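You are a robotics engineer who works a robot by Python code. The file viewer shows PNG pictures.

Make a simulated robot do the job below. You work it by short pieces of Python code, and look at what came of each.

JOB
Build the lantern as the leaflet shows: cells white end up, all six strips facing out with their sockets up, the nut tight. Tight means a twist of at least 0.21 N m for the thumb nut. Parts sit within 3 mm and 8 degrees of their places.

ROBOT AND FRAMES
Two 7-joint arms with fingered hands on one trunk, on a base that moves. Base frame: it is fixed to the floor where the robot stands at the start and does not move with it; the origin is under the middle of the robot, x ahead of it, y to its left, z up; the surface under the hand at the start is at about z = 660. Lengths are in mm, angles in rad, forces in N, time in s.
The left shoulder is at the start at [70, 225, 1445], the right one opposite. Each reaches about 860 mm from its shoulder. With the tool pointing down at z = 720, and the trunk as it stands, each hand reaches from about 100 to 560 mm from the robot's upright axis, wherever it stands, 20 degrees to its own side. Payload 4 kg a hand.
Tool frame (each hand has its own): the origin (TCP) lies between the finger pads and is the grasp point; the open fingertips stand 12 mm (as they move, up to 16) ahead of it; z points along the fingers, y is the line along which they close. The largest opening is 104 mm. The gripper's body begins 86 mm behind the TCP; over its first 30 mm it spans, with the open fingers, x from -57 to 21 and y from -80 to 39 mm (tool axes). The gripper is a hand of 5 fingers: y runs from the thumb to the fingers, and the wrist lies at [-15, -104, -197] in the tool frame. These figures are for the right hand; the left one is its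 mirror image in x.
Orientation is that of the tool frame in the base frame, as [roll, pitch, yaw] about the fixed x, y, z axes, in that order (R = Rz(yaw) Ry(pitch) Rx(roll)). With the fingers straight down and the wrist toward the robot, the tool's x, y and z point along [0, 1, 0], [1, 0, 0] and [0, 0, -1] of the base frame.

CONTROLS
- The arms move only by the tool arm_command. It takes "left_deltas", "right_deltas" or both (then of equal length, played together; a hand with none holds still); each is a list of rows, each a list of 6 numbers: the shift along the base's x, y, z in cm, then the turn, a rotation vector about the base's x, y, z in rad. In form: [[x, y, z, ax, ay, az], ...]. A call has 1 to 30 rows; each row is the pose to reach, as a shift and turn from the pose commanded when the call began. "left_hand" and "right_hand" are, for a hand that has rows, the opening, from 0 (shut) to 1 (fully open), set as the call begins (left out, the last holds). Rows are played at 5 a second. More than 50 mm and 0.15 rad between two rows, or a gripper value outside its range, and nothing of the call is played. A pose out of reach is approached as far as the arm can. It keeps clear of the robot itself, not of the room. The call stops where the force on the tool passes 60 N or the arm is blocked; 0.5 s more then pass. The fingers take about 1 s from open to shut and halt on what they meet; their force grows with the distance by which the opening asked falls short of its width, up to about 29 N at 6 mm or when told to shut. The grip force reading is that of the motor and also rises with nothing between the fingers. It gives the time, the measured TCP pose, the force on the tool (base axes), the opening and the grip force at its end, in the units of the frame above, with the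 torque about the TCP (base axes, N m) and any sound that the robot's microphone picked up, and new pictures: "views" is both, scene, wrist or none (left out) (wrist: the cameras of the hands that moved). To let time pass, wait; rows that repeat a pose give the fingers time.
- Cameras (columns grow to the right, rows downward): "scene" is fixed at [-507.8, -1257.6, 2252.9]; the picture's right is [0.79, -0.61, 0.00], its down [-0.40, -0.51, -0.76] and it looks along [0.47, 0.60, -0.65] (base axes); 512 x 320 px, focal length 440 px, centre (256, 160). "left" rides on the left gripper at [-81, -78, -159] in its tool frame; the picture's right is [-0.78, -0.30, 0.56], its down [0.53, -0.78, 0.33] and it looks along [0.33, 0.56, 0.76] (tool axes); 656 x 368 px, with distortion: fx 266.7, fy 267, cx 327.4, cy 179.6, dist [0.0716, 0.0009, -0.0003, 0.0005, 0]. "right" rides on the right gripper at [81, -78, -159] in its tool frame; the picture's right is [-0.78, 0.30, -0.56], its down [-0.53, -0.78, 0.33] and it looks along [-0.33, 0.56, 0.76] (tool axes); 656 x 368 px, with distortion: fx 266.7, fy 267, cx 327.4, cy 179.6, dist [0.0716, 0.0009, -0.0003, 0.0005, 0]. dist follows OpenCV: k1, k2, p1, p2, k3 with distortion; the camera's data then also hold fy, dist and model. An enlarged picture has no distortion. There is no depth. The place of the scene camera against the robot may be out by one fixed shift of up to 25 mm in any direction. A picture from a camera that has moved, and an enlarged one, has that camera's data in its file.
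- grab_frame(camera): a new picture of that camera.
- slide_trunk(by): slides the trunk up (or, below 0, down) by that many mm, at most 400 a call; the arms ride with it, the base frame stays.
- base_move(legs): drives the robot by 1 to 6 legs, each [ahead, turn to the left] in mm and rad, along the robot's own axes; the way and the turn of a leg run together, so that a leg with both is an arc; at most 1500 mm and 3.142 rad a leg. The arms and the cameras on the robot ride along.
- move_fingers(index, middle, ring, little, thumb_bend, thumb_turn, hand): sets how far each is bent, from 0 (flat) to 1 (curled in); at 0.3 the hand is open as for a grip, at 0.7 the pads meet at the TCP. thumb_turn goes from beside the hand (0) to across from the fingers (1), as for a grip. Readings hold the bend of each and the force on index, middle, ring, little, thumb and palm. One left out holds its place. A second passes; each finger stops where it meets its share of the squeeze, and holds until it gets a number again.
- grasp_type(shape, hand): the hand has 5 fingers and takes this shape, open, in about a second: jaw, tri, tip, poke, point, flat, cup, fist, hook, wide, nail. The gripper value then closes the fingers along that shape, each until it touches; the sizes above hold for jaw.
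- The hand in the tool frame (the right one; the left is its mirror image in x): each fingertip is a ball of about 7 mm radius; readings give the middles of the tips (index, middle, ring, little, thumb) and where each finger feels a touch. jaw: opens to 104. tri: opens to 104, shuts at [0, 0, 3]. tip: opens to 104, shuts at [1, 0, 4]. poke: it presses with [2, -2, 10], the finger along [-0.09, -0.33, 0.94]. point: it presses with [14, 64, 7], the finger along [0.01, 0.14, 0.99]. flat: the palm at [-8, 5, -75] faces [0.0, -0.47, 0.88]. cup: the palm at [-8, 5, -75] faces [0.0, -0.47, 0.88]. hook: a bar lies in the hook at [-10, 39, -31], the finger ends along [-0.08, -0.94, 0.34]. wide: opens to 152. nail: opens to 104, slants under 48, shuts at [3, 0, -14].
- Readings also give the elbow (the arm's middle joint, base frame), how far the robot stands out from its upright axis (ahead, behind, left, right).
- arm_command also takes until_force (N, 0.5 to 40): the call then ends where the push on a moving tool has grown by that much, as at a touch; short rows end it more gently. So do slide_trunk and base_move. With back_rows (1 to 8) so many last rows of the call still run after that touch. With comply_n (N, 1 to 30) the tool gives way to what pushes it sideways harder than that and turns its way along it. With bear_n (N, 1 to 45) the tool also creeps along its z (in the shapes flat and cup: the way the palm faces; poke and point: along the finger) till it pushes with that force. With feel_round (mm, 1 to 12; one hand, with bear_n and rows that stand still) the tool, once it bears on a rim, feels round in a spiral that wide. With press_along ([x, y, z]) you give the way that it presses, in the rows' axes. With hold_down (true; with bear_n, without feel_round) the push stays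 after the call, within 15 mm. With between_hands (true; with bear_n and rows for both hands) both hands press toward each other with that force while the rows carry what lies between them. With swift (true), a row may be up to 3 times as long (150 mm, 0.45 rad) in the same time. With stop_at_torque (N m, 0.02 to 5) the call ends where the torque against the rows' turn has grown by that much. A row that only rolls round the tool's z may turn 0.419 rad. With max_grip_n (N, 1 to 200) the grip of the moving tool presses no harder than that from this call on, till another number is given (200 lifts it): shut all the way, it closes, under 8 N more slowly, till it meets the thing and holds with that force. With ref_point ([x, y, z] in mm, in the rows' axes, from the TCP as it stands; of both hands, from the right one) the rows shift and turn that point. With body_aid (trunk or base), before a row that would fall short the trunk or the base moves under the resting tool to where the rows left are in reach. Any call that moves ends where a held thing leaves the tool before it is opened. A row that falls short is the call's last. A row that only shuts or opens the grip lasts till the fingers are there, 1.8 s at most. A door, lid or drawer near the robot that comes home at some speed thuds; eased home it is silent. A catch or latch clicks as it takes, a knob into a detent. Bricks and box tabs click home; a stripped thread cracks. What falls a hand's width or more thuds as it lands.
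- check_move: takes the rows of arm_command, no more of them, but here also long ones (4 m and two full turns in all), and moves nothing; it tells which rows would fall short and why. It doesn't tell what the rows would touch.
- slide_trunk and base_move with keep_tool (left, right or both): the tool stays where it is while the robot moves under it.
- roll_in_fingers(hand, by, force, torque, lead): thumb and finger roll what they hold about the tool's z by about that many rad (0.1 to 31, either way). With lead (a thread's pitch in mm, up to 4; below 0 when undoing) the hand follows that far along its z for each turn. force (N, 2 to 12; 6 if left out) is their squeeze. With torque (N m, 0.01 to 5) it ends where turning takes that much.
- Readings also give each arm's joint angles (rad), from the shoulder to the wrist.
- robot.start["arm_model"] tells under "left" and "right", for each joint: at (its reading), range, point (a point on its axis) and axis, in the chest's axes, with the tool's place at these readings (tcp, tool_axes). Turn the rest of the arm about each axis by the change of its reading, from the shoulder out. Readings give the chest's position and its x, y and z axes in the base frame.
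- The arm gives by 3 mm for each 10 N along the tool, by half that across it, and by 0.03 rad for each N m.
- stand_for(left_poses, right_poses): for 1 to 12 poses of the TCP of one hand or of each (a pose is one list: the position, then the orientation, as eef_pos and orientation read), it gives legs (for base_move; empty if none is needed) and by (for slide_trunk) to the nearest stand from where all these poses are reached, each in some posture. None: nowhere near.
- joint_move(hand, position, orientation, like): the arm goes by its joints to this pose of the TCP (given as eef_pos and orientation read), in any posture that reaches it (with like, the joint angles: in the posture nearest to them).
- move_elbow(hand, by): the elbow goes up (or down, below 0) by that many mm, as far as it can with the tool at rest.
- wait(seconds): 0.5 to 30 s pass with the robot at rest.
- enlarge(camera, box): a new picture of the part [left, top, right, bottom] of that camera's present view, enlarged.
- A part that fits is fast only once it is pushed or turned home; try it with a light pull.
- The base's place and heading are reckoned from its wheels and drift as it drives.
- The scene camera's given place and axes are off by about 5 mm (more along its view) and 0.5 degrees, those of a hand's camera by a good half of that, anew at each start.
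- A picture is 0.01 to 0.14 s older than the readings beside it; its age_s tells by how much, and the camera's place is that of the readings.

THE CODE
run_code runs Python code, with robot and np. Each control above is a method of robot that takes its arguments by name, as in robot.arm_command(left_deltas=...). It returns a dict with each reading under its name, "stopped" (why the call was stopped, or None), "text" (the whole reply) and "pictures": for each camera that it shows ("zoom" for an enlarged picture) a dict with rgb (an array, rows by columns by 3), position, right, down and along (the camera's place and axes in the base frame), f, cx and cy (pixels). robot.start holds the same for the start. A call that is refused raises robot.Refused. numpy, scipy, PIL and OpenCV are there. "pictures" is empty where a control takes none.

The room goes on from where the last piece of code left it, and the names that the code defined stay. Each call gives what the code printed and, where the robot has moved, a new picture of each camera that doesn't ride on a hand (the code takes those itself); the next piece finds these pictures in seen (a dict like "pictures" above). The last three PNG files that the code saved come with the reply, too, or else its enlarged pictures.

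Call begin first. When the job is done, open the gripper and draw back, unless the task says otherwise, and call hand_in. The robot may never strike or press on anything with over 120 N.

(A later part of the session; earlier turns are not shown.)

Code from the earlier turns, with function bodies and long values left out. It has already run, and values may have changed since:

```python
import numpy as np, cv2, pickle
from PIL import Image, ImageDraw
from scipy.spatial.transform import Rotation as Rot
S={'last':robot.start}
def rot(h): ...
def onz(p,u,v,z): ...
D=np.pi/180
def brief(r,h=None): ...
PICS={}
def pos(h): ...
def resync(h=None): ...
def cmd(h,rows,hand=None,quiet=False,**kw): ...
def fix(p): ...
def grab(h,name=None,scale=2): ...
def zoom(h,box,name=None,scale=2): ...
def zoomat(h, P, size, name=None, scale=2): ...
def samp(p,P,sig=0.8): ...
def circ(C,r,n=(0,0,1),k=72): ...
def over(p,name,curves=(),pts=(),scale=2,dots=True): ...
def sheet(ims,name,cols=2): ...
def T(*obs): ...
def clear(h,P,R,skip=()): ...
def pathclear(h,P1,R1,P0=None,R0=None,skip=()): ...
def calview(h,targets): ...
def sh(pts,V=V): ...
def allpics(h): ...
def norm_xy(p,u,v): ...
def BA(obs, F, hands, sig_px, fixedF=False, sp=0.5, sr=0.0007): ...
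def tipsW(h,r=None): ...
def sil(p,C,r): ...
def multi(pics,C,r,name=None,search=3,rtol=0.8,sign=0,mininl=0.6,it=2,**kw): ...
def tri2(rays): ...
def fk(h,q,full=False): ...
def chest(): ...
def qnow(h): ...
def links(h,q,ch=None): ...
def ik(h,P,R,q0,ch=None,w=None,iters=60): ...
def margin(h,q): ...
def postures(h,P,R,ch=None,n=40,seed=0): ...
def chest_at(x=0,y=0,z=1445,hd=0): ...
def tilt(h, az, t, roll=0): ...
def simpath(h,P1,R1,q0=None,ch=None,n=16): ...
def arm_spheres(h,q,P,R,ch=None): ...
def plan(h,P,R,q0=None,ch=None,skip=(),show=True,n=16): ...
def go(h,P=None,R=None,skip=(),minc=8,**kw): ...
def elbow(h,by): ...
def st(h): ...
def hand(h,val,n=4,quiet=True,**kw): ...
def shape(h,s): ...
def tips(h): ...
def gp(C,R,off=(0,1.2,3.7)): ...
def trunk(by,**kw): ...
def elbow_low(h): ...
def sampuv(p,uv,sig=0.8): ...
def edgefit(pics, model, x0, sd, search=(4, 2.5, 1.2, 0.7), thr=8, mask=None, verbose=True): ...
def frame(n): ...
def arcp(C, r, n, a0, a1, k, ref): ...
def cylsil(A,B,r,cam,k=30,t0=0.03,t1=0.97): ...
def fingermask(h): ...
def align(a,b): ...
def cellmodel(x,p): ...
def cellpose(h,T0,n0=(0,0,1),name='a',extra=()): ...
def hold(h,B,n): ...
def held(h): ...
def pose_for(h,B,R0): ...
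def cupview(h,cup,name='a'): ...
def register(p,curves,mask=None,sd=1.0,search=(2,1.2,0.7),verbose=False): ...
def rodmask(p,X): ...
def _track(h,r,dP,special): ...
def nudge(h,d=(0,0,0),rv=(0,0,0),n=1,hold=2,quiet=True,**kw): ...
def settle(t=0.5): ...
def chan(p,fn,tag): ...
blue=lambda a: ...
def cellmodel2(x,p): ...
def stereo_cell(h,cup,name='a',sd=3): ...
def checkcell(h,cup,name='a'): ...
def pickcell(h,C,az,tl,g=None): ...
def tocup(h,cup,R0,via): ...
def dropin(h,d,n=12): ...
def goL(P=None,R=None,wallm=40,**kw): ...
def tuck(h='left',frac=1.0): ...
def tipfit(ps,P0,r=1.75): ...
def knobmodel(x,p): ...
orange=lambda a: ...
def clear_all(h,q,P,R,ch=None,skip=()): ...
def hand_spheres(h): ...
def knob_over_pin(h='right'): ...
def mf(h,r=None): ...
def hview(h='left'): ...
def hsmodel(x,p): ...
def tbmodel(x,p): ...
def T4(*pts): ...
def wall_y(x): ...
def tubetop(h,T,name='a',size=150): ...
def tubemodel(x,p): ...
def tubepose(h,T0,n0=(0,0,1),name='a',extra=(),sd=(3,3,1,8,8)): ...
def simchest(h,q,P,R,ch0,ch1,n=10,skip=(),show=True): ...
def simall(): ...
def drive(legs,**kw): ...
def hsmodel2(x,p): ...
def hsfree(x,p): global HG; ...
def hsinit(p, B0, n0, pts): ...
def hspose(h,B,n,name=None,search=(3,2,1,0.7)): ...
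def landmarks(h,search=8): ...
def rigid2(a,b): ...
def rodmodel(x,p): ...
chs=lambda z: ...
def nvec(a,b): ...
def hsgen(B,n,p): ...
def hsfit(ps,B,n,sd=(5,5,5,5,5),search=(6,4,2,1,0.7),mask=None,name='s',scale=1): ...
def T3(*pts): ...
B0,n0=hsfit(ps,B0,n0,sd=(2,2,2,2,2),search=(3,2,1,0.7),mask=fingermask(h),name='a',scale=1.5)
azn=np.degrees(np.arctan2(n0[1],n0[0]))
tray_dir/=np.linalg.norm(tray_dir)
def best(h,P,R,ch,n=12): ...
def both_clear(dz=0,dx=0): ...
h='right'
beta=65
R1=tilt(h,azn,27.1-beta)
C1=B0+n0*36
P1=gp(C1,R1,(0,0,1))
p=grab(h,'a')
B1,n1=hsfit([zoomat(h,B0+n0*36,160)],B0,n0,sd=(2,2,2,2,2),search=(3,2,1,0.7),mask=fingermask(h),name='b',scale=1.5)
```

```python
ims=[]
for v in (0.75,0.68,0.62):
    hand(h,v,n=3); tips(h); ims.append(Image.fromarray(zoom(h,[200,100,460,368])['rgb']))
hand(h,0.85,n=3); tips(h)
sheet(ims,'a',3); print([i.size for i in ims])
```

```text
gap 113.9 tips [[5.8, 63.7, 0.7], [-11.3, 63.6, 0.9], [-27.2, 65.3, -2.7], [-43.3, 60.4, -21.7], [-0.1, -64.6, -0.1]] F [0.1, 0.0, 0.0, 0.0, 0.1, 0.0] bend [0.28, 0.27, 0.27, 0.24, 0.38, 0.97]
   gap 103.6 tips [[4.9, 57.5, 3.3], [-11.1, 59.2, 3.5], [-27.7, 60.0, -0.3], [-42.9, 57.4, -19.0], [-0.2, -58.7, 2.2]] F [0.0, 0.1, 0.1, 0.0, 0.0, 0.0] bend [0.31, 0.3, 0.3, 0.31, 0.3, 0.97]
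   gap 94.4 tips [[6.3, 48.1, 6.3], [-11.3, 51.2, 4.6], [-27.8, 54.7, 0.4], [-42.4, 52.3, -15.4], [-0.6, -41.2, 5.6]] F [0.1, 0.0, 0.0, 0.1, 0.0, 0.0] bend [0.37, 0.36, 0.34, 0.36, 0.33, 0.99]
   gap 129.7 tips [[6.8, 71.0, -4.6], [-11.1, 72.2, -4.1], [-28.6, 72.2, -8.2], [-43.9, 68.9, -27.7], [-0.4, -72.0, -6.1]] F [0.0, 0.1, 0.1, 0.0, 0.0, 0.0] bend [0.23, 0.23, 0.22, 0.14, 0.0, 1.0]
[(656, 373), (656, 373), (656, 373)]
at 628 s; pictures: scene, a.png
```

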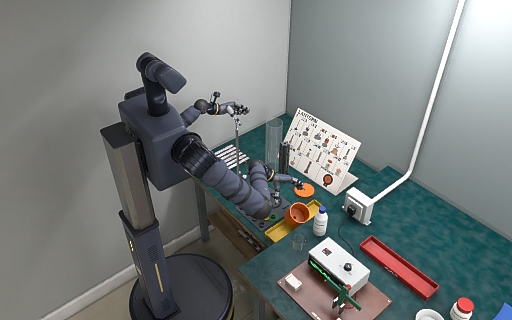

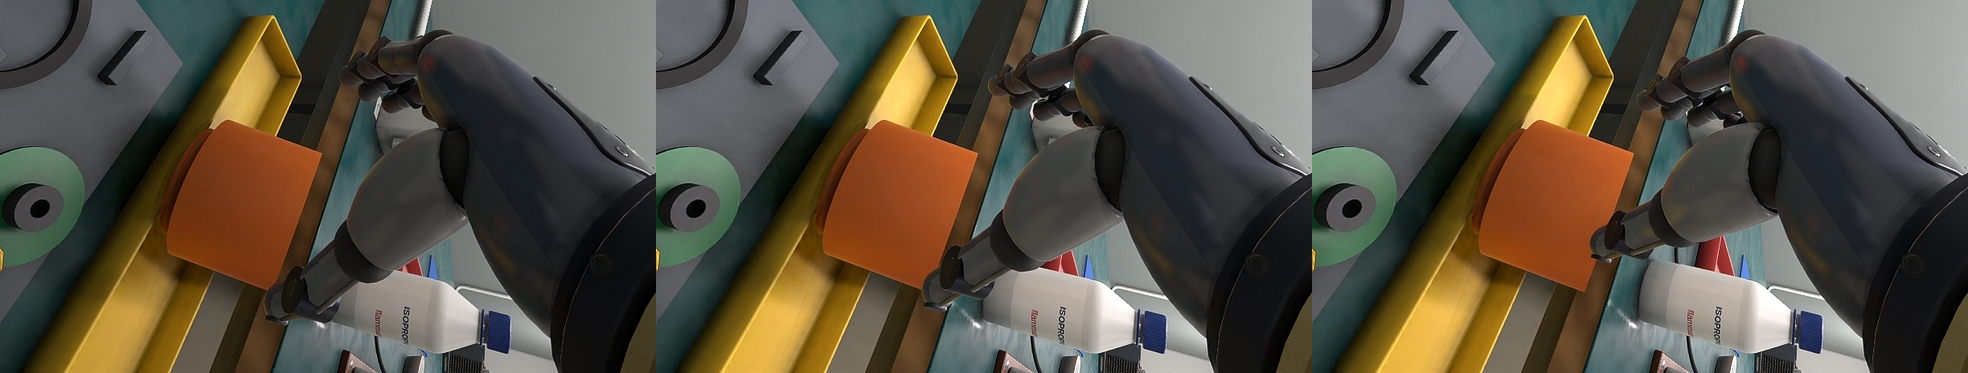

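```python
B0=(B0+B1)/2; n0=n0+n1; n0/=np.linalg.norm(n0)
C1=B0+n0*53; P1=gp(C1,R1,(0,0,2))
go(h,P1-R1[:,2]*40,R1,quiet=True)
r=go(h,P1,R1,step=12,until_force=5,hold=1)
hand(h,0.74,n=3,max_grip_n=9); tips(h)
r=hand(h,0.0,n=6,max_grip_n=9); tips(h); print(mf(h),[ (k,v) for k,v in r.items() if 'touch' in k])
p=grab(h,'a')
```

```text
right pos [ 503.9 -248.4  709.9] rpy [-180.    37.9   92.9] F [0.5, 0.8, -0.3] T [0.01, -0.01, 0.0] gap 129.7 ff [0.0, 0.1, 0.1, 0.0, 0.0, 0.1]
    elbow [200.4, -341.4, 1017.9] pred [ 203. -341. 1020.] q [ 0.53  0.41 -1.25  1.23 -0.25 -1.23  0.95] {'table': 38}
   gap 112.6 tips [[5.3, 63.4, 0.1], [-10.5, 61.1, 1.6], [-28.3, 64.4, -1.7], [-42.4, 62.0, -22.4], [-0.8, -63.2, -0.4]] F [0.0, 0.0, 0.0, 0.0, 0.1, 0.1] bend [0.29, 0.28, 0.27, 0.25, 0.38, 0.97]
   gap 96.4 tips [[6.3, 57.3, 2.7], [-10.2, 54.7, 3.8], [-27.9, 52.9, -0.4], [-43.9, 58.0, -19.4], [0.3, -58.3, 2.3]] F [5.6, 1.9, 1.5, 2.8, 11.2, 0.0] bend [0.31, 0.34, 0.35, 0.29, 0.33, 0.97]
[-0.02  0.16  1.75] [('right_touch', [[7.5, 44.1, -17.5], [-10.2, 49.1, 3.1], [-27.2, 48.4, -3.6], [-41.7, 45.1, -32.5], [1.2, -43.8, -22.6]])]
at 637 s; pictures: scene, a.png
```

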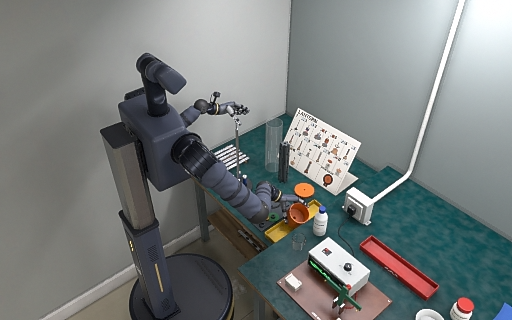

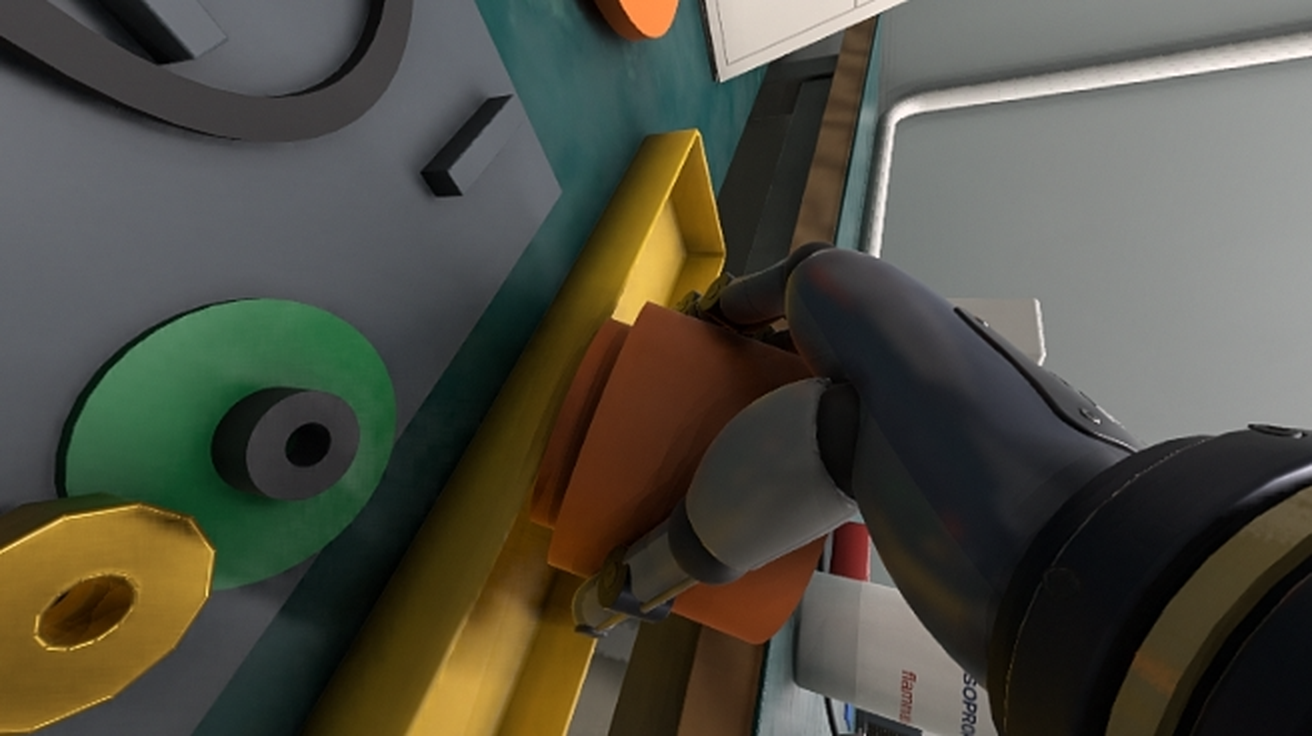

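```python
def touch(h): 
    r=S['last']; print('   touch',r.get(h+'_touch'),'F',r[h+'_finger forces'],'gap',r[h+'_finger_gap'],'ft',mf(h))
hand(h,0.75,n=3)
go(h,pos(h)-R1[:,2]*6,R1,hold=1,quiet=True)
B1,n1=hsfit([zoomat(h,B0+n0*45,150)],B0,n0,sd=(2,2,2,2,2),search=(3,2,1,0.7),mask=fingermask(h),name='b',scale=1.5); print(B1,n1, 'in tool',rot(h).T@(B1+53*n1-pos(h)))
r=hand(h,0.0,n=6,max_grip_n=8); tips(h); touch(h)
```

```text
edgefit [ 503.01 -274.11  754.57    0.07    0.1 ] inl [1, 39, 40, 26, 15]
[ 503.01 -274.11  754.57] [-0.02  0.45 -0.89] in tool [ 0.07 -2.42  9.03]
   gap 98.5 tips [[6.0, 51.0, 5.1], [-11.6, 49.1, 3.6], [-27.2, 51.1, 0.2], [-42.6, 59.9, -21.6], [0.2, -60.8, 1.4]] F [7.9, 3.2, 1.7, 0.0, 13.0, 0.1] bend [0.34, 0.38, 0.38, 0.28, 0.34, 0.97]
   touch [[6.1, 39.1, -11.4], [-11.1, 43.9, 5.3], [-27.0, 44.3, -1.4], None, [-0.4, -48.5, -20.1]] F [7.9, 3.2, 1.7, 0.0, 13.0, 0.1] gap 98.5 ft [-0.18  0.25  0.25]
at 645 s; pictures: scene, b.png
```

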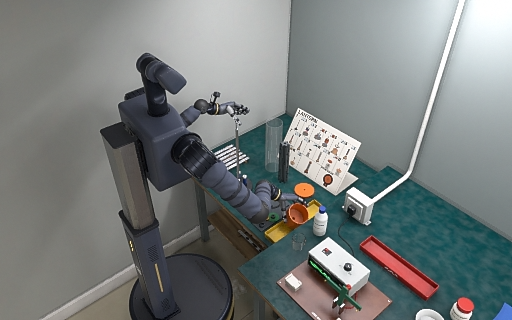

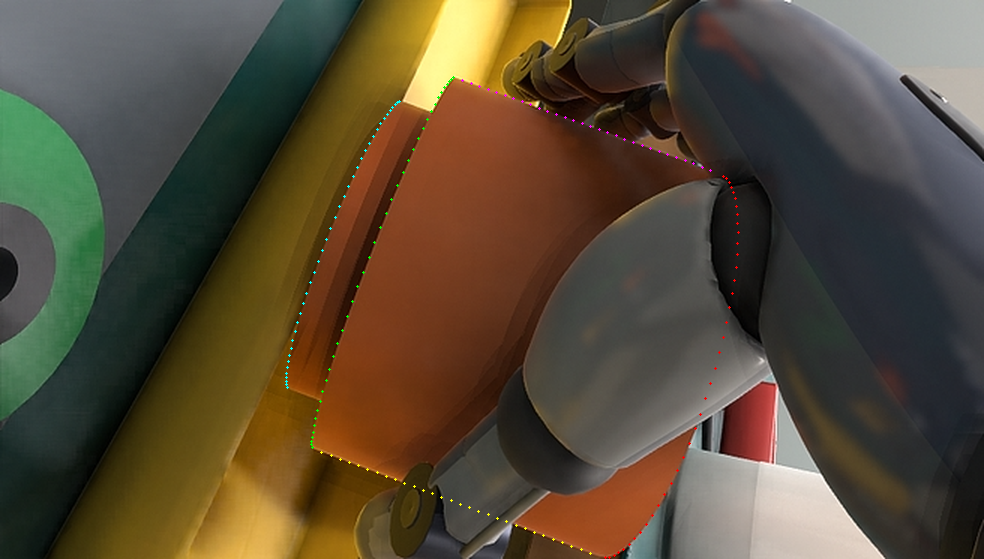

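```python
hand(h,0.78,n=3)
B1,n1=hsfit([zoomat(h,B0+n0*45,150)],B1,n1,sd=(3,3,3,2,2),search=(4,2,1,0.7),mask=fingermask(h),name=None); print(B1,n1, 'in tool',rot(h).T@(B1+53*n1-pos(h)))
go(h,gp(B1+50*n1,R1,(0,-1,14.5)),R1,hold=1,quiet=True)
r=hand(h,0.0,n=6,max_grip_n=7); tips(h); touch(h)
B2,n2=hsfit([zoomat(h,B0+n0*45,150)],B1,n1,sd=(3,3,3,2,2),search=(4,2,1,0.7),mask=fingermask(h),name='a',scale=1.5); print(B2,n2, 'in tool',rot(h).T@(B2+50*n2-pos(h)),rot(h).T@n2)
```

```text
edgefit [ 499.87 -274.23  754.59    0.01   -0.06] inl [0, 38, 40, 27, 12]
[ 499.87 -274.23  754.59] [-0.02  0.45 -0.89] in tool [ 0.11 -5.55  8.93]
   gap 98.5 tips [[5.8, 48.6, 5.9], [-10.9, 49.1, 4.3], [-27.3, 50.0, 0.2], [-42.8, 47.2, -14.1], [0.4, -58.7, 1.9]] F [4.7, 2.4, 1.2, 1.2, 9.0, 0.0] bend [0.35, 0.38, 0.37, 0.4, 0.33, 0.97]
   touch [[6.2, 38.2, -10.6], [-12.0, 44.3, 5.1], [-27.9, 44.7, 0.4], [-42.2, 42.2, -13.7], [0.0, -48.8, -9.3]] F [4.7, 2.4, 1.2, 1.2, 9.0, 0.0] gap 98.5 ft [-0.14  0.21  0.38]
   edgefit [ 492.86 -270.34  757.84    1.66   -0.09] inl [0, 34, 38, 11, 7]
[ 492.86 -270.34  757.84] [ 0.01  0.45 -0.89] in tool [ 1.33 -6.14  9.41] [0.9  0.03 0.43]
at 653 s; pictures: scene, a.png
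```

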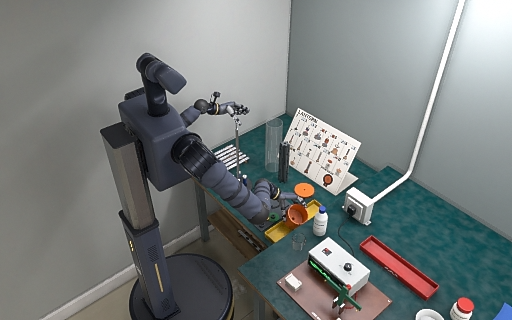

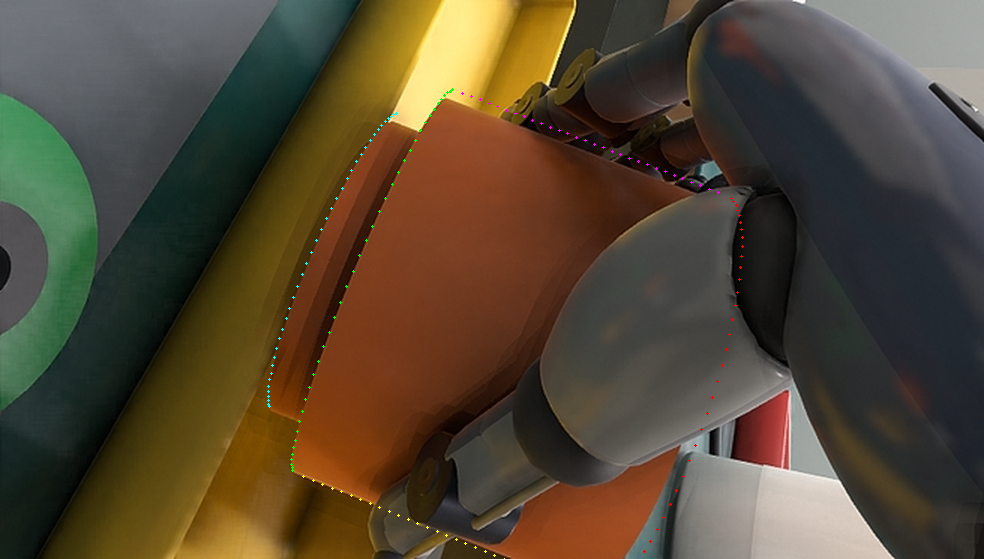

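```python
nudge(h,(0,2,10),n=3,hold=2); touch(h)
box=[180,120,400,330]
pa=zoom(h,box); settle(4); touch(h); pb=zoom(h,box); settle(4); touch(h); pc=zoom(h,box); tips(h)
Bs=[]
for p in (pa,pb,pc):
    Bx,nx=hsfit([p],B2+[0,2,10],n2,sd=(4,4,4,3,3),search=(6,4,2,1,0.7),mask=fingermask(h),name=None); Bs.append((Bx,nx)); print(rot(h).T@(Bx+50*nx-pos(h)),rot(h).T@nx)
d=np.abs(pa['rgb'].astype(int)-pc['rgb'].astype(int)).clip(0,60)*4
sheet([over(pa,None,hsgen(*Bs[0],pa),scale=1),over(pc,None,hsgen(*Bs[2],pc),scale=1),d.astype(np.uint8)],'a',3)
```

```text
touch [[5.9, 37.4, -9.3], [-11.1, 44.7, 5.4], [-27.8, 44.7, 2.3], None, [0.3, -48.5, -10.8]] F [4.8, 2.3, 0.7, 0.2, 8.5, 0.1] gap 95.4 ft [ 0.03 -0.18 -1.22]
   touch [[6.4, 37.5, -8.6], [-12.4, 44.2, 4.5], [-28.3, 43.4, 1.7], None, [0.8, -47.8, -10.7]] F [4.2, 2.6, 1.0, 0.3, 8.5, 0.1] gap 94.7 ft [ 0.13  0.03 -1.34]
   touch [[6.1, 37.7, -8.9], [-10.8, 42.9, 4.3], [-27.4, 43.4, 1.8], None, [0.1, -50.6, -8.1]] F [3.8, 1.9, 0.7, 0.0, 6.7, 0.0] gap 98.7 ft [-0.16  0.04 -1.36]
   gap 98.7 tips [[6.5, 47.6, 5.6], [-9.9, 49.1, 4.3], [-28.6, 48.7, 0.2], [-42.1, 47.0, -14.1], [0.0, -57.5, 1.1]] F [3.8, 1.9, 0.7, 0.0, 6.7, 0.0] bend [0.36, 0.38, 0.38, 0.4, 0.34, 0.98]
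   edgefit [ 494.66 -274.11  762.25   -0.73   -1.97] inl [6, 40, 39, 24, 17]
[ 0.79 -4.91 15.71] [0.92 0.02 0.39]
   edgefit [ 494.82 -274.34  762.05   -0.67   -2.08] inl [6, 40, 38, 27, 17]
[ 0.76 -4.72 15.93] [0.92 0.02 0.39]
   edgefit [ 494.25 -274.67  761.22   -1.31   -3.4 ] inl [6, 40, 35, 27, 17]
[ 1.48 -5.82 15.7 ] [0.93 0.01 0.37]
at 665 s; pictures: scene, a.png
```

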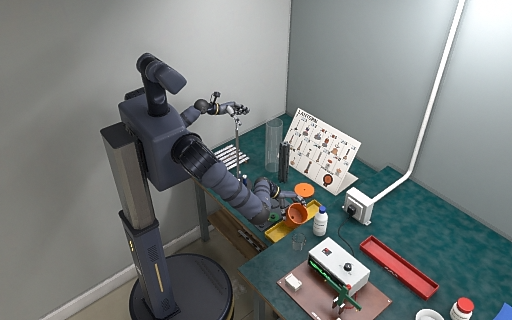

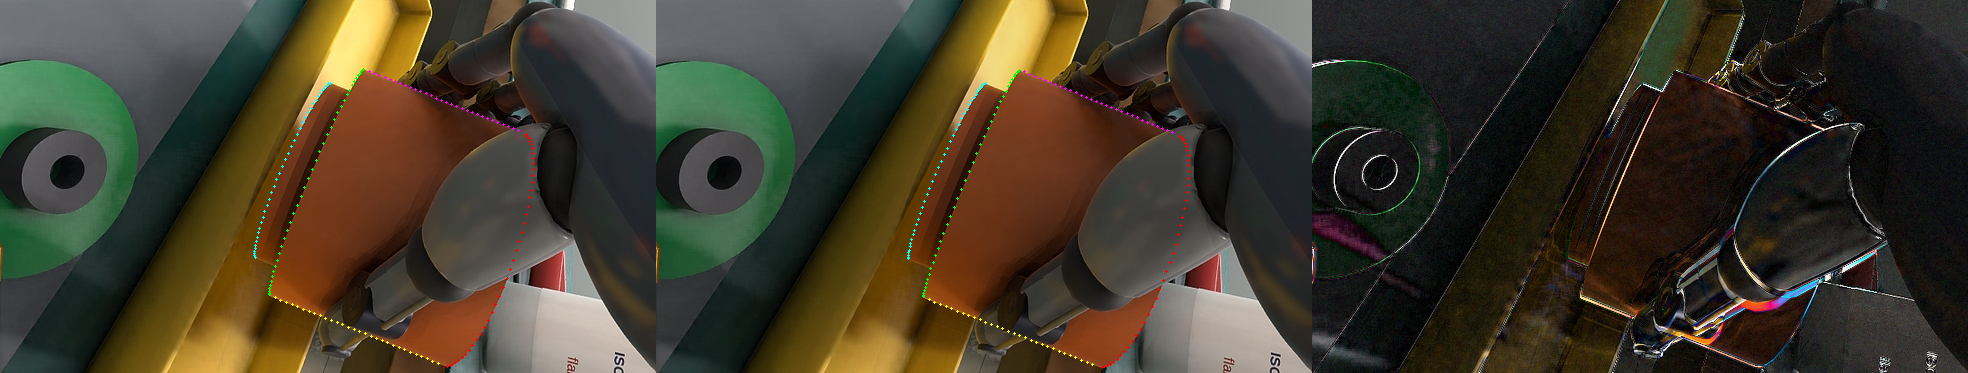

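```python
def goobj(h,pt,C,R,step=35,astep=0.13,hold=0,skip=(),minc=5,**kw):
    # carry the tool-frame point pt straight to C while turning to R
    P0,R0=pos(h),rot(h); C0=P0+R0@pt; C=np.array(C,float); rv=Rot.from_matrix(R@R0.T).as_rotvec()
    q,out,err=plan(h,C-R@pt,R,skip=skip,show=False,n=10); bad={k:v for k,v in out.items() if v<minc}
    if bad: raise RuntimeError('TOO CLOSE %s'%bad)
    n=int(min(30-hold,max(1,np.ceil(max((np.linalg.norm(C-C0)+np.linalg.norm(rv)*np.linalg.norm(pt))/step,np.linalg.norm(rv)/astep))))); rows=[]
    for k in range(1,n+1):
        Rk=Rot.from_rotvec(rv*k/n).as_matrix()@R0; rows.append([float(a) for a in np.r_[(C0+(C-C0)*k/n-Rk@pt-P0)/10,rv*k/n]])
    t=robot.check_move(**{h+'_deltas':rows})['text']
    if not t.startswith('every row is in reach'): raise RuntimeError('NOT IN REACH: '+t[:600])
    r=cmd(h,rows+[rows[-1]]*hold,quiet=True,**kw)
    if r.get('stopped') and 'until_force' not in kw: raise RuntimeError('stopped: '+str(r['stopped']))
    return r
nt=np.array([0.927,0.015,0.375]); nt/=np.linalg.norm(nt); pt=np.array([1,-5.5,15.8])-8*nt
R2=Rot.from_rotvec(tray_dir*-22*D).as_matrix()@tilt(h,182.4,22); R2=align(R2@nt,-tray_dir)@R2
Cl=np.array([450,-259.0,719.3])
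goobj(h,pt,[485,-248,772],rot(h),step=25); touch(h)
goobj(h,pt,[450,-252,772],R2,astep=0.12); touch(h)
goobj(h,pt,Cl+[0,0,10],R2,step=20,skip=('bench2',),hold=1); touch(h); st(h)
p=grab(h,'a')
```

```text
STOPPED stopped in row 2 (right hand): the held thing left the tool; the commanded pose is now the measured one
Traceback (most recent call last):
  File "code133", line 17, in <module>
    goobj(h,pt,[485,-248,772],rot(h),step=25); touch(h)
    ~~~~~^^^^^^^^^^^^^^^^^^^^^^^^^^^^^^^^^^^^
  File "code133", line 12, in goobj
    if r.get('stopped') and 'until_force' not in kw: raise RuntimeError('stopped: '+str(r['stopped']))
                                                     ^^^^^^^^^^^^^^^^^^^^^^^^^^^^^^^^^^^^^^^^^^^^^^^^^
RuntimeError: stopped: stopped in row 2 (right hand): the held thing left the tool; the commanded pose is now the measured one
at 668 s; pictures: scene
```

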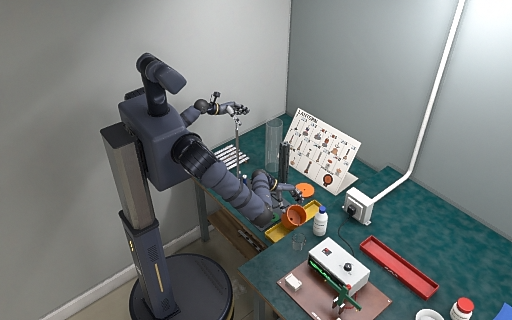

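```python
print(S['last']['text'][:300]); tips(h); touch(h); brief(S['last'],h)
p=grab(h,'a'); zoomat('scene',[490,-280,700],300,'b',1.5);
```

```text
clock: 668.0
left_eef_pos: [544.8, 212.2, 1005.5]
left_orientation: [3.134, 1.011, 2.175]
left_ft_force: [0.1, -0.3, 0.2]
left_wrist_torque: [0.03, 0.0, 0.0]
left_finger_gap: 96.9
left_finger_force: 0.0
left_shape: jaw
left_bend: [0.31, 0.3, 0.3, 0.32, 0.34, 0.97]
left_finger forces: [0.1, 0.1, 0.0,
   gap 82.2 tips [[5.1, 47.3, 6.0], [-10.9, 39.1, 2.4], [-26.5, 39.7, -1.0], [-42.1, 41.8, -12.7], [-0.2, -49.6, 3.2]] F [0.0, 0.0, 0.0, 0.0, 0.0, 0.1] bend [0.36, 0.46, 0.45, 0.45, 0.38, 0.98]
   touch None F [0.0, 0.0, 0.0, 0.0, 0.0, 0.1] gap 82.2 ft [ 0.3  0.5 -0.1]
right pos [ 488.6 -233.8  779. ] rpy [-179.9   37.8   92.4] F [0.3, 0.5, -0.1] T [-0.02, 0.01, -0.04] gap 82.2 ff [0.0, 0.0, 0.0, 0.0, 0.0, 0.1]
   STOPPED: stopped in row 2 (right hand): the held thing left the tool; the commanded pose is now the measured one
at 671 s; pictures: a.png, b.png
```

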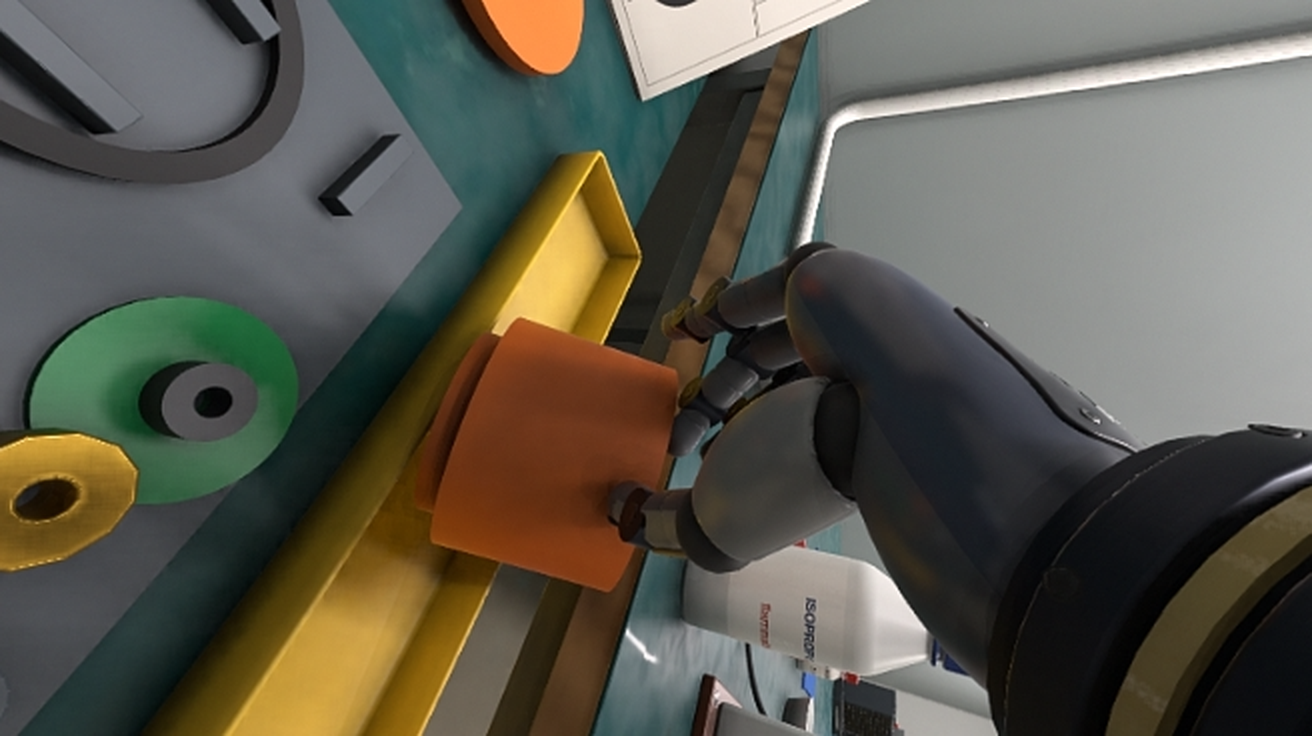

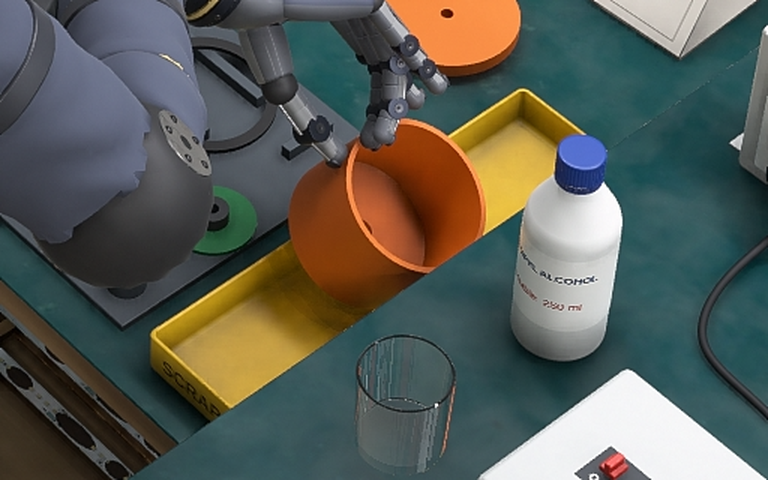

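```python
settle(0.5); tips(h); touch(h)
r=nudge(h,-R1[:,2]*40+np.array([0,0,20]),n=4,hand=0.55)
shape(h,'tri'); hand(h,0.3,n=4,max_grip_n=200); tips(h)
B1,n1=hsfit([zoomat(h,[490,-255,722],160)],[490,-274,755],n0,sd=(8,4,4,3,3),search=(10,6,4,2,1,0.7),mask=fingermask(h),name='a',scale=1.5); print(B1,n1)
p=grab(h,'b')
```

```text
gap 24.3 tips [[5.6, 49.5, 5.1], [-11.3, 1.3, 3.0], [-27.8, 23.2, 1.3], [-43.1, 43.0, -13.0], [1.2, 0.2, 1.1]] F [0.0, 4.0, 0.0, 0.0, 2.8, 0.0] bend [0.36, 0.71, 0.58, 0.44, 0.76, 1.0]
   touch [None, [-7.9, 3.0, 5.4], None, None, [-5.0, 0.0, 7.2]] F [0.0, 4.0, 0.0, 0.0, 2.8, 0.0] gap 24.3 ft [-0.51  1.09  3.  ]
   gap 30.0 tips [[8.8, 24.0, 4.3], [-9.2, 22.8, 4.4], [-25.1, -7.4, -54.4], [-36.1, -8.0, -60.7], [0.2, -23.5, 3.5]] F [0.0, 0.0, 0.0, 0.0, 0.0, 0.0] bend [0.58, 0.58, 0.95, 0.96, 0.58, 1.0]
   edgefit [ 497.34 -275.21  755.85    0.07   -1.3 ] inl [79, 35, 39, 30, 30]
[ 497.34 -275.21  755.85] [-0.02  0.47 -0.88]
at 680 s; pictures: scene, a.png, b.png
```

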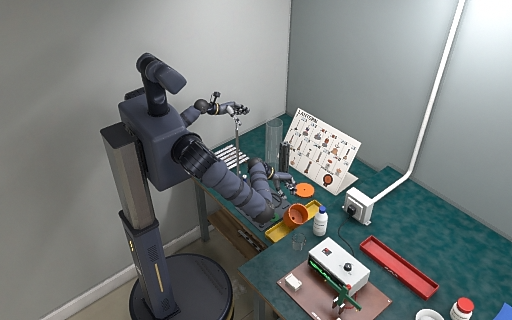

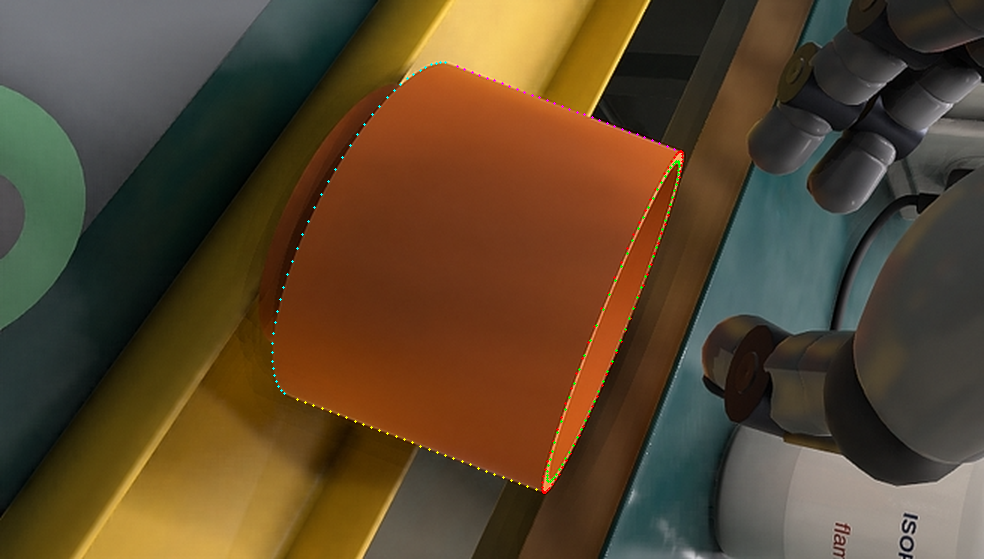

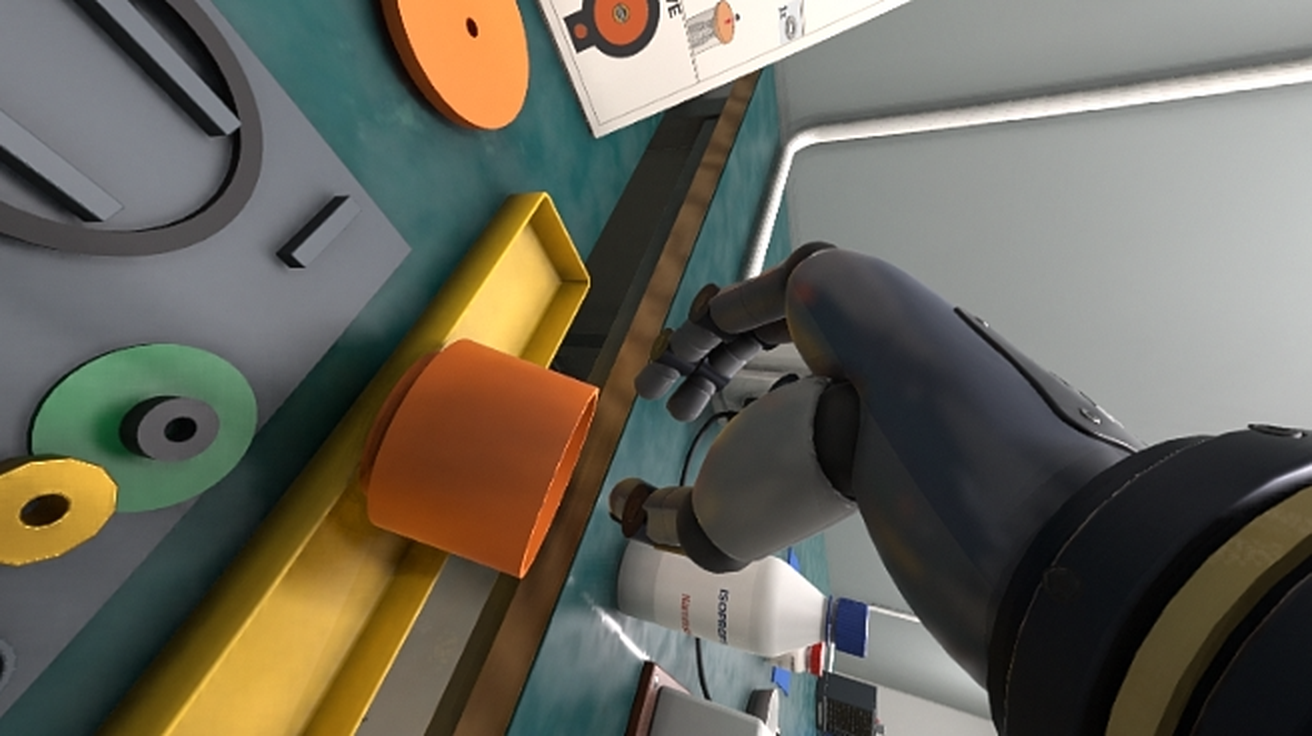

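```python
B0,n0=B1.copy(),n1.copy()
def rimgrip(B,n,phi,beta,s=17,thumb_out=True):
    ex=np.array([1.,0,0]); ex-=n*(ex@n); ex/=np.linalg.norm(ex); ey=np.cross(ex,n)
    e=np.cos(phi*D)*ex+np.sin(phi*D)*ey; y=-e if thumb_out else e
    w=np.cross(n,y)
    z=np.cos(beta*D)*n-np.sin(beta*D)*w*(-1); z/=np.linalg.norm(z); x=np.cross(y,z)
    R=np.array([x,y,z]).T; return B+s*n+48.5*e-R@np.array([0,0,4.]),R
P1,R1=rimgrip(B0,n0,180,45); print(P1,R1,R1.T@n0)
ch=chest(); q1,o,e=plan(h,P1-n0*50,R1); q1,o,e=plan(h,P1,R1,q0=q1)
nt=R1.T@n0; pt=R1.T@(B0+42*n0-P1); print(pt)
q1,o,e=plan(h,P1+[0,20,60],R1,q0=q1)
Ra=align(n0,-tray_dir)@R1
for roll in (-60,-30,0,30,60,90):
    R2=Rot.from_rotvec(tray_dir*roll*D).as_matrix()@Ra
    for cx in (420,):
        C=np.array([cx,-260.3,719.3]); print('roll',roll,'ytool',R2[:,1],'rot',np.degrees(Rot.from_matrix(R2@R1.T).magnitude()).round())
        q,o,e=plan(h,C+[0,8,55]-R2@pt,R2,q0=q1); q,o,e=plan(h,C-R2@pt,R2,q0=q)
```

```text
[ 448.56 -266.49  745.57] [[-0.01  1.   -0.01]
 [ 0.96  0.01 -0.29]
 [-0.29 -0.02 -0.96]] [ 0.71 -0.    0.71]
plan right [ 449.57 -290.12  789.62] q [ 0.4   0.84 -1.02  1.8   0.08 -1.15  0.96] elb [ 137. -459. 1071.] err 0.000 marg 0.41 {'bottle': 53, 'bench2': 47}
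plan right [ 448.56 -266.49  745.57] q [ 0.37  0.73 -1.06  1.66 -0.01 -1.11  1.  ] elb [ 141. -432. 1046.] err 0.000 marg 0.72 {'bottle': 53, 'table': 67, 'bench2': 37}
[17.68 48.5  21.68]
plan right [ 448.56 -246.49  805.57] q [ 0.42  0.75 -1.03  1.84  0.06 -1.28  0.95] elb [ 150. -439. 1056.] err 0.000 marg 0.67 {'table': 67, 'bench2': 40}
roll -60 ytool [ 0.02 -0.56 -0.83] rot 104.0
plan right [ 446.58 -221.79  812.99] q [ 0.96 -0.06 -1.72  0.4   0.77 -1.99 -0.05] elb [ 306. -186. 1092.] err 0.302 marg 0.02 {'core': 8}
plan right [ 446.58 -229.79  757.99] q [ 0.92 -0.27 -2.55  0.08  1.71 -1.99 -0.09] elb [ 280. -127. 1079.] err 0.465 marg 0.02 {'core': 14, 'table': 23, 'bench2': 65}
roll -30 ytool [ 0.   -0.07 -1.  ] rot 94.0
plan right [ 447.55 -245.05  822.5 ] q [ 0.99 -0.14 -1.42  0.09  0.74 -1.85 -0.46] elb [ 311. -160. 1108.] err 0.139 marg 0.05 {'core': 52}
plan right [ 447.55 -253.05  767.5 ] q [ 0.98  0.02 -1.75  0.4   1.09 -1.85 -0.28] elb [ 311. -214. 1095.] err 0.202 marg 0.05 {'core': 59, 'table': 52, 'bench2': 52}
roll 0 ytool [-0.02  0.44 -0.9 ] rot 90.0
plan right [ 448.59 -269.94  819.09] q [ 1.02  0.07 -1.27  0.26  1.02 -1.75 -0.76] elb [ 324. -230. 1115.] err 0.000 marg 0.23 {}
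plan right [ 448.59 -277.94  764.09] q [ 0.98  0.01 -1.44  0.11  1.15 -1.62 -0.81] elb [ 315. -212. 1102.] err 0.333 marg 0.02 {'table': 62, 'bench2': 40}
roll 30 ytool [-0.03  0.83 -0.56] rot 94.0
plan right [ 449.42 -289.8   803.68] q [ 0.99  0.3  -1.2   0.41  1.38 -1.74 -1.08] elb [ 311. -305. 1113.] err 0.021 marg 0.27 {'bottle': 46, 'bench2': 57}
plan right [ 449.42 -297.8   748.68] q [ 0.98  0.15 -1.06  0.07  1.17 -1.64 -1.27] elb [ 317. -258. 1107.] err 0.150 marg 0.02 {'bottle': 43, 'table': 57, 'bench2': 14}
roll 60 ytool [-0.04  1.   -0.07] rot 104.0
plan right [ 449.81 -299.3   780.4 ] q [ 1.01  0.26 -1.05  0.05  1.54 -1.87 -1.62] elb [ 317. -296. 1119.] err 0.198 marg 0.02 {'bottle': -20, 'bench2': 33}
plan right [ 449.81 -307.3   725.4 ] q [ 0.94  0.26 -0.64  0.05  1.04 -1.83 -1.69] elb [ 308. -302. 1106.] err 0.344 marg 0.02 {'bottle': -31, 'glass': 59, 'table': 43, 'bench2': -9}
roll 90 ytool [-0.04  0.9   0.44] rot 120.0
plan right [ 449.67 -295.89  755.48] q [ 0.95  0.34 -0.91  0.05  1.71 -1.99 -1.87] elb [ 303. -321. 1109.] err 0.377 marg 0.02 {'bottle': -55, 'glass': 69, 'bench2': 1}
plan right [ 449.67 -303.89  700.48] q [ 0.75  0.48 -0.76  0.46  1.65 -1.98 -1.71] elb [ 253. -367. 1075.] err 0.472 marg 0.02 {'bottle': -48, 'glass': 58, 'table': 21, 'bench2': -32}
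at 680 s; pictures: none, as the robot has not moved
```

```python
ay=np.array([-0.05,1,0.]); ay/=np.linalg.norm(ay)
Ra=align(n0,ay)@R1
for roll in (-20,0,20,40):
    R2=Rot.from_rotvec(ay*roll*D).as_matrix()@Ra
    C=np.array([593,-165,710.5]); print('roll',roll,'ytool',R2[:,1],'rot',np.degrees(Rot.from_matrix(R2@R1.T).magnitude()).round())
    q,o,e=plan(h,C+[0,0,55]-R2@pt,R2,q0=q1); q,o,e=plan(h,C-R2@pt,R2,q0=q)
print('stage 2')
L=C+ay*35.5
for roll in (0,):
    R3=Rot.from_rotvec(ay*roll*D).as_matrix()@tilt(h,93,-42)
    q,o,e=plan(h,L-R3[:,2]*80,R3,q0=q1); q,o,e=plan(h,L,R3,q0=q); q,o,e=plan(h,L+[0,0,90],tilt(h,93,48),q0=q)
    q,o,e=plan(h,[470,-20,1190],tilt(h,80,48),q0=q);q,o,e=plan(h,[430,111,1190],tilt(h,80,48),q0=q,skip=('rod',)); q,o,e=plan(h,[430,111,760],tilt(h,80,48),q0=q,skip=('rod',))
```

```text
roll -20 ytool [0.95 0.05 0.3 ] rot 65.0
plan right [ 547.36 -195.15  753.54] q [ 0.72  0.65 -1.59  0.91  0.68  0.53  1.24] elb [ 218. -411. 1077.] err 0.000 marg 0.67 {'bottle': 16, 'glass': 2, 'bench2': 38}
plan right [ 547.36 -195.15  698.54] q [ 0.67  0.4  -1.66  0.42  0.63  0.77  1.37] elb [ 231. -337. 1038.] err 0.000 marg 0.39 {'bottle': 16, 'glass': -20, 'table': 18, 'bench2': -15}
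roll 0 ytool [ 1.    0.05 -0.04] rot 62.0
plan right [ 546.11 -195.21  770.36] q [ 0.5   0.61 -0.85  1.03  1.93 -0.53 -0.29] elb [ 184. -403. 1045.] err 0.000 marg 0.67 {'bottle': -12, 'glass': 60, 'bench2': 55}
plan right [ 546.11 -195.21  715.36] q [ 0.51  0.44 -0.73  0.71  2.03 -0.62 -0.61] elb [ 199. -354. 1024.] err 0.000 marg 0.67 {'bottle': -12, 'glass': 20, 'table': 34, 'bench2': 20}
roll 20 ytool [ 0.92  0.05 -0.38] rot 65.0
plan right [ 550.68 -194.98  786.6 ] q [ 0.62  0.51 -0.72  0.91  1.52 -0.92  0.16] elb [ 221. -377. 1052.] err 0.000 marg 0.67 {'bottle': -3, 'bench2': 62}
plan right [ 550.68 -194.98  731.6 ] q [ 0.66  0.37 -0.68  0.56  1.59 -0.9  -0.12] elb [ 242. -334. 1046.] err 0.000 marg 0.53 {'bottle': -30, 'table': 43, 'bench2': 28}
roll 40 ytool [ 0.74  0.04 -0.67] rot 73.0
plan right [ 560.53 -194.49  800.3 ] q [ 0.9   0.29 -0.65  0.37  1.37 -1.26  0.17] elb [ 298. -310. 1096.] err 0.000 marg 0.33 {'bottle': 31, 'bench2': 64}
plan right [ 560.53 -194.49  745.3 ] q [ 0.93  0.2  -0.96  0.08  1.71 -1.17 -0.03] elb [ 308. -275. 1098.] err 0.413 marg 0.02 {'bottle': 2, 'table': 52, 'bench2': 29}
stage 2
plan right [588.43 -76.09 769.95] q [ 0.79 -0.17 -1.27  0.59 -0.22 -1.26  0.87] elb [ 273. -151. 1062.] err 0.000 marg 0.23 {'rod': 24, 'core': 6, 'cells': 58}
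plan right [ 591.23 -129.54  710.5 ] q [ 0.79 -0.26 -1.28  0.17 -0.28 -0.95  1.  ] elb [ 266. -124. 1066.] err 0.030 marg 0.14 {'rod': 24, 'core': 6, 'base': 67, 'cells': 36, 'table': 30}
plan right [ 591.23 -129.54  800.5 ] q [ 0.57  0.44 -0.75  0.96  1.74 -0.56 -0.19] elb [ 213. -356. 1034.] err 0.000 marg 0.14 {'rod': 68, 'core': 50, 'bottle': 29, 'base': 68, 'cells': 38, 'table': 31}
plan right [ 470  -20 1190] q [ 0.92  0.57 -0.72  2.26  0.73 -1.43  1.66] elb [ 273. -393. 1122.] err 0.000 marg 0.25 {'bottle': 29}
plan right [ 430  111 1190] q [ 1.02  0.18 -0.98  2.19  0.45 -1.63  1.87] elb [ 324. -271. 1122.] err 0.000 marg 0.25 {}
plan right [430 111 760] q [ 0.36  0.23 -1.25  1.38 -0.47 -0.54  2.19] elb [ 160. -284.  981.] err 0.000 marg 0.32 {'base': 58, 'cells': -9}
at 680 s; pictures: none, as the robot has not moved
```

```python
P1,R1=rimgrip(B0,n0,180,55,s=14); print(P1,R1.T@n0)
nt=R1.T@n0; pt=R1.T@(B0-P1); print(pt)
def seq(h,poses,q=None,ch=None,skip=()):
    q=qnow(h) if q is None else q
    for P,R in poses: q,o,e=plan(h,P,R,q0=q,ch=ch,skip=skip)
    return q
def chkseq(h,poses):
    P0,R0=pos(h),rot(h); rows=[[float(a) for a in np.r_[(np.array(P)-P0)/10,Rot.from_matrix(R@R0.T).as_rotvec()]] for P,R in poses]
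    return robot.check_move(**{h+'_deltas':rows})['text'][:700]
Rt=tilt(h,75,125)
poses=[(P1-n0*45,R1),(P1,R1),(P1+[0,20,70],R1),([440,-170,860],tilt(h,90,20)),([430,-110,880],tilt(h,85,60)),([420,-70,900],tilt(h,80,95)),([410,-50,920],Rt),
       ([400,-30,1130],Rt),(np.array([429.6,110.8,1110])-Rt@pt,Rt),(np.array([429.6,110.8,900])-Rt@pt,Rt)]
seq(h,poses,skip=('rod',)); print(chkseq(h,poses))
```

```text
[ 448.61 -267.26  747.95] [ 0.82 -0.    0.57]
[-11.47  48.5   -4.03]
plan right [ 449.52 -288.52  787.6 ] q [ 0.43  0.75 -1.1   1.76 -0.05 -1.31  0.93] elb [ 151. -439. 1058.] err 0.000 marg 0.41 {'bottle': 64, 'bench2': 47}
plan right [ 448.61 -267.26  747.95] q [ 0.41  0.66 -1.13  1.63 -0.12 -1.27  0.97] elb [ 155. -413. 1037.] err 0.000 marg 0.69 {'bottle': 64, 'table': 69, 'bench2': 38}
plan right [ 448.61 -247.26  817.95] q [ 0.47  0.68 -1.1   1.84 -0.04 -1.46  0.9 ] elb [ 166. -421. 1049.] err 0.000 marg 0.54 {'table': 69, 'bench2': 40}
plan right [ 440 -170  860] q [ 0.31  0.88 -0.83  1.98  0.45 -0.85  1.09] elb [ 117. -470. 1075.] err 0.000 marg 0.53 {}
plan right [ 430 -110  880] q [ 0.17  0.88 -0.86  1.83  0.78 -0.13  1.17] elb [  89. -471. 1067.] err 0.000 marg 0.53 {}
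plan right [420 -70 900] q [ 0.24  0.74 -1.14  1.56  0.82  0.61  1.44] elb [ 107. -435. 1037.] err 0.000 marg 0.68 {'glass': 69}
plan right [410 -50 920] q [ 0.21  0.46 -1.16  1.25  0.78  1.13  1.67] elb [ 110. -355.  987.] err 0.000 marg 0.86 {}
plan right [ 400  -30 1130] q [ 0.09  0.61 -0.88  2.06  1.15  0.57  1.16] elb [  77. -402. 1006.] err 0.000 marg 0.45 {}
plan right [ 381.9   120.19 1121.71] q [ 0.1   0.17 -1.01  1.85  1.1   0.53  0.88] elb [  81. -264.  958.] err 0.000 marg 0.45 {}
plan right [381.9  120.19 911.71] q [ 0.24  0.06 -1.28  0.99  0.82  1.15  1.46] elb [ 123. -226.  963.] err 0.000 marg 0.46 {'cells': 64}
every row is in reach
right fingertips at the last pose, as now bent (base frame): [[403.0, 113.0, 920.0], [405.0, 123.0, 905.0], [366.0, 93.0, 858.0], [366.0, 95.0, 846.0], [359.0, 129.0, 912.0]]
at 682 s; pictures: scene
```

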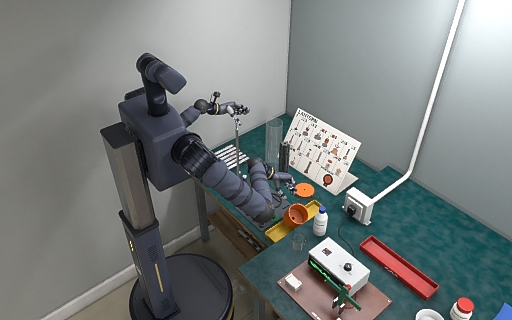

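```python
hand(h,0.22,n=3); tips(h)
go(h,P1-n0*50+[0,8,5],R1,quiet=True)
go(h,P1-n0*32,R1,quiet=True,hold=1)
B1,n1=hsfit([zoomat(h,B0+n0*30,150)],B0,n0,sd=(2,2,2,2,2),search=(3,2,1,0.7),mask=fingermask(h),name='a',scale=1.5); print(B1,n1)
P1,R1=rimgrip((B0+B1)/2,n0,180,55,s=15)
r=go(h,P1,R1,step=8,until_force=3,hold=1); touch(h)
if not r['stopped']:
    hand(h,0.1,n=2); hand(h,0.0,n=4,max_grip_n=200); tips(h); touch(h); print(S['last']['right_wrist_torque'])
p=grab(h,'b')
```

```text
gap 21.1 tips [[8.7, 18.4, 4.1], [-8.5, 18.2, 4.1], [-25.1, -7.4, -54.4], [-35.8, -7.6, -61.5], [-0.3, -18.2, 4.1]] F [0.1, 0.0, 0.0, 0.0, 0.1, 0.0] bend [0.62, 0.62, 0.95, 0.96, 0.62, 1.0]
   edgefit [ 497.75 -274.7   755.77   -0.01   -0.27] inl [69, 35, 40, 30, 30]
[ 497.75 -274.7   755.77] [-0.02  0.48 -0.88]
right pos [ 447.3 -266.9  745.4] rpy [-178.7   26.5   91.5] F [-0.9, -0.7, -0.2] T [0.01, -0.03, -0.05] gap 22.2 ff [0.6, 0.1, 0.0, 0.2, 0.1, 0.0]
    elbow [154.0, -410.8, 1038.6] pred [ 155. -412. 1037.] q [ 0.41  0.65 -1.12  1.63 -0.12 -1.26  0.97] {'bench2': 38}
   touch [[19.6, 30.5, -43.2], None, None, None, None] F [0.6, 0.1, 0.0, 0.2, 0.1, 0.0] gap 22.2 ft [-0.9 -0.7 -0.2]
   gap 4.7 tips [[7.7, 6.0, 3.2], [-9.6, 8.0, 2.3], [-25.0, -6.0, -65.3], [-36.3, -4.6, -71.2], [-0.6, -5.6, 1.7]] F [13.7, 14.5, 0.0, 0.1, 22.5, 0.0] bend [0.71, 0.7, 1.0, 1.0, 0.69, 1.0]
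   touch [[8.5, 2.3, 2.6], [-14.5, 5.2, 10.0], None, None, [0.8, -0.3, 1.0]] F [13.7, 14.5, 0.0, 0.1, 22.5, 0.0] gap 4.7 ft [ 0.15 -0.5   0.53]
[0.09, -0.07, 0.07]
at 694 s; pictures: scene, a.png, b.png
```

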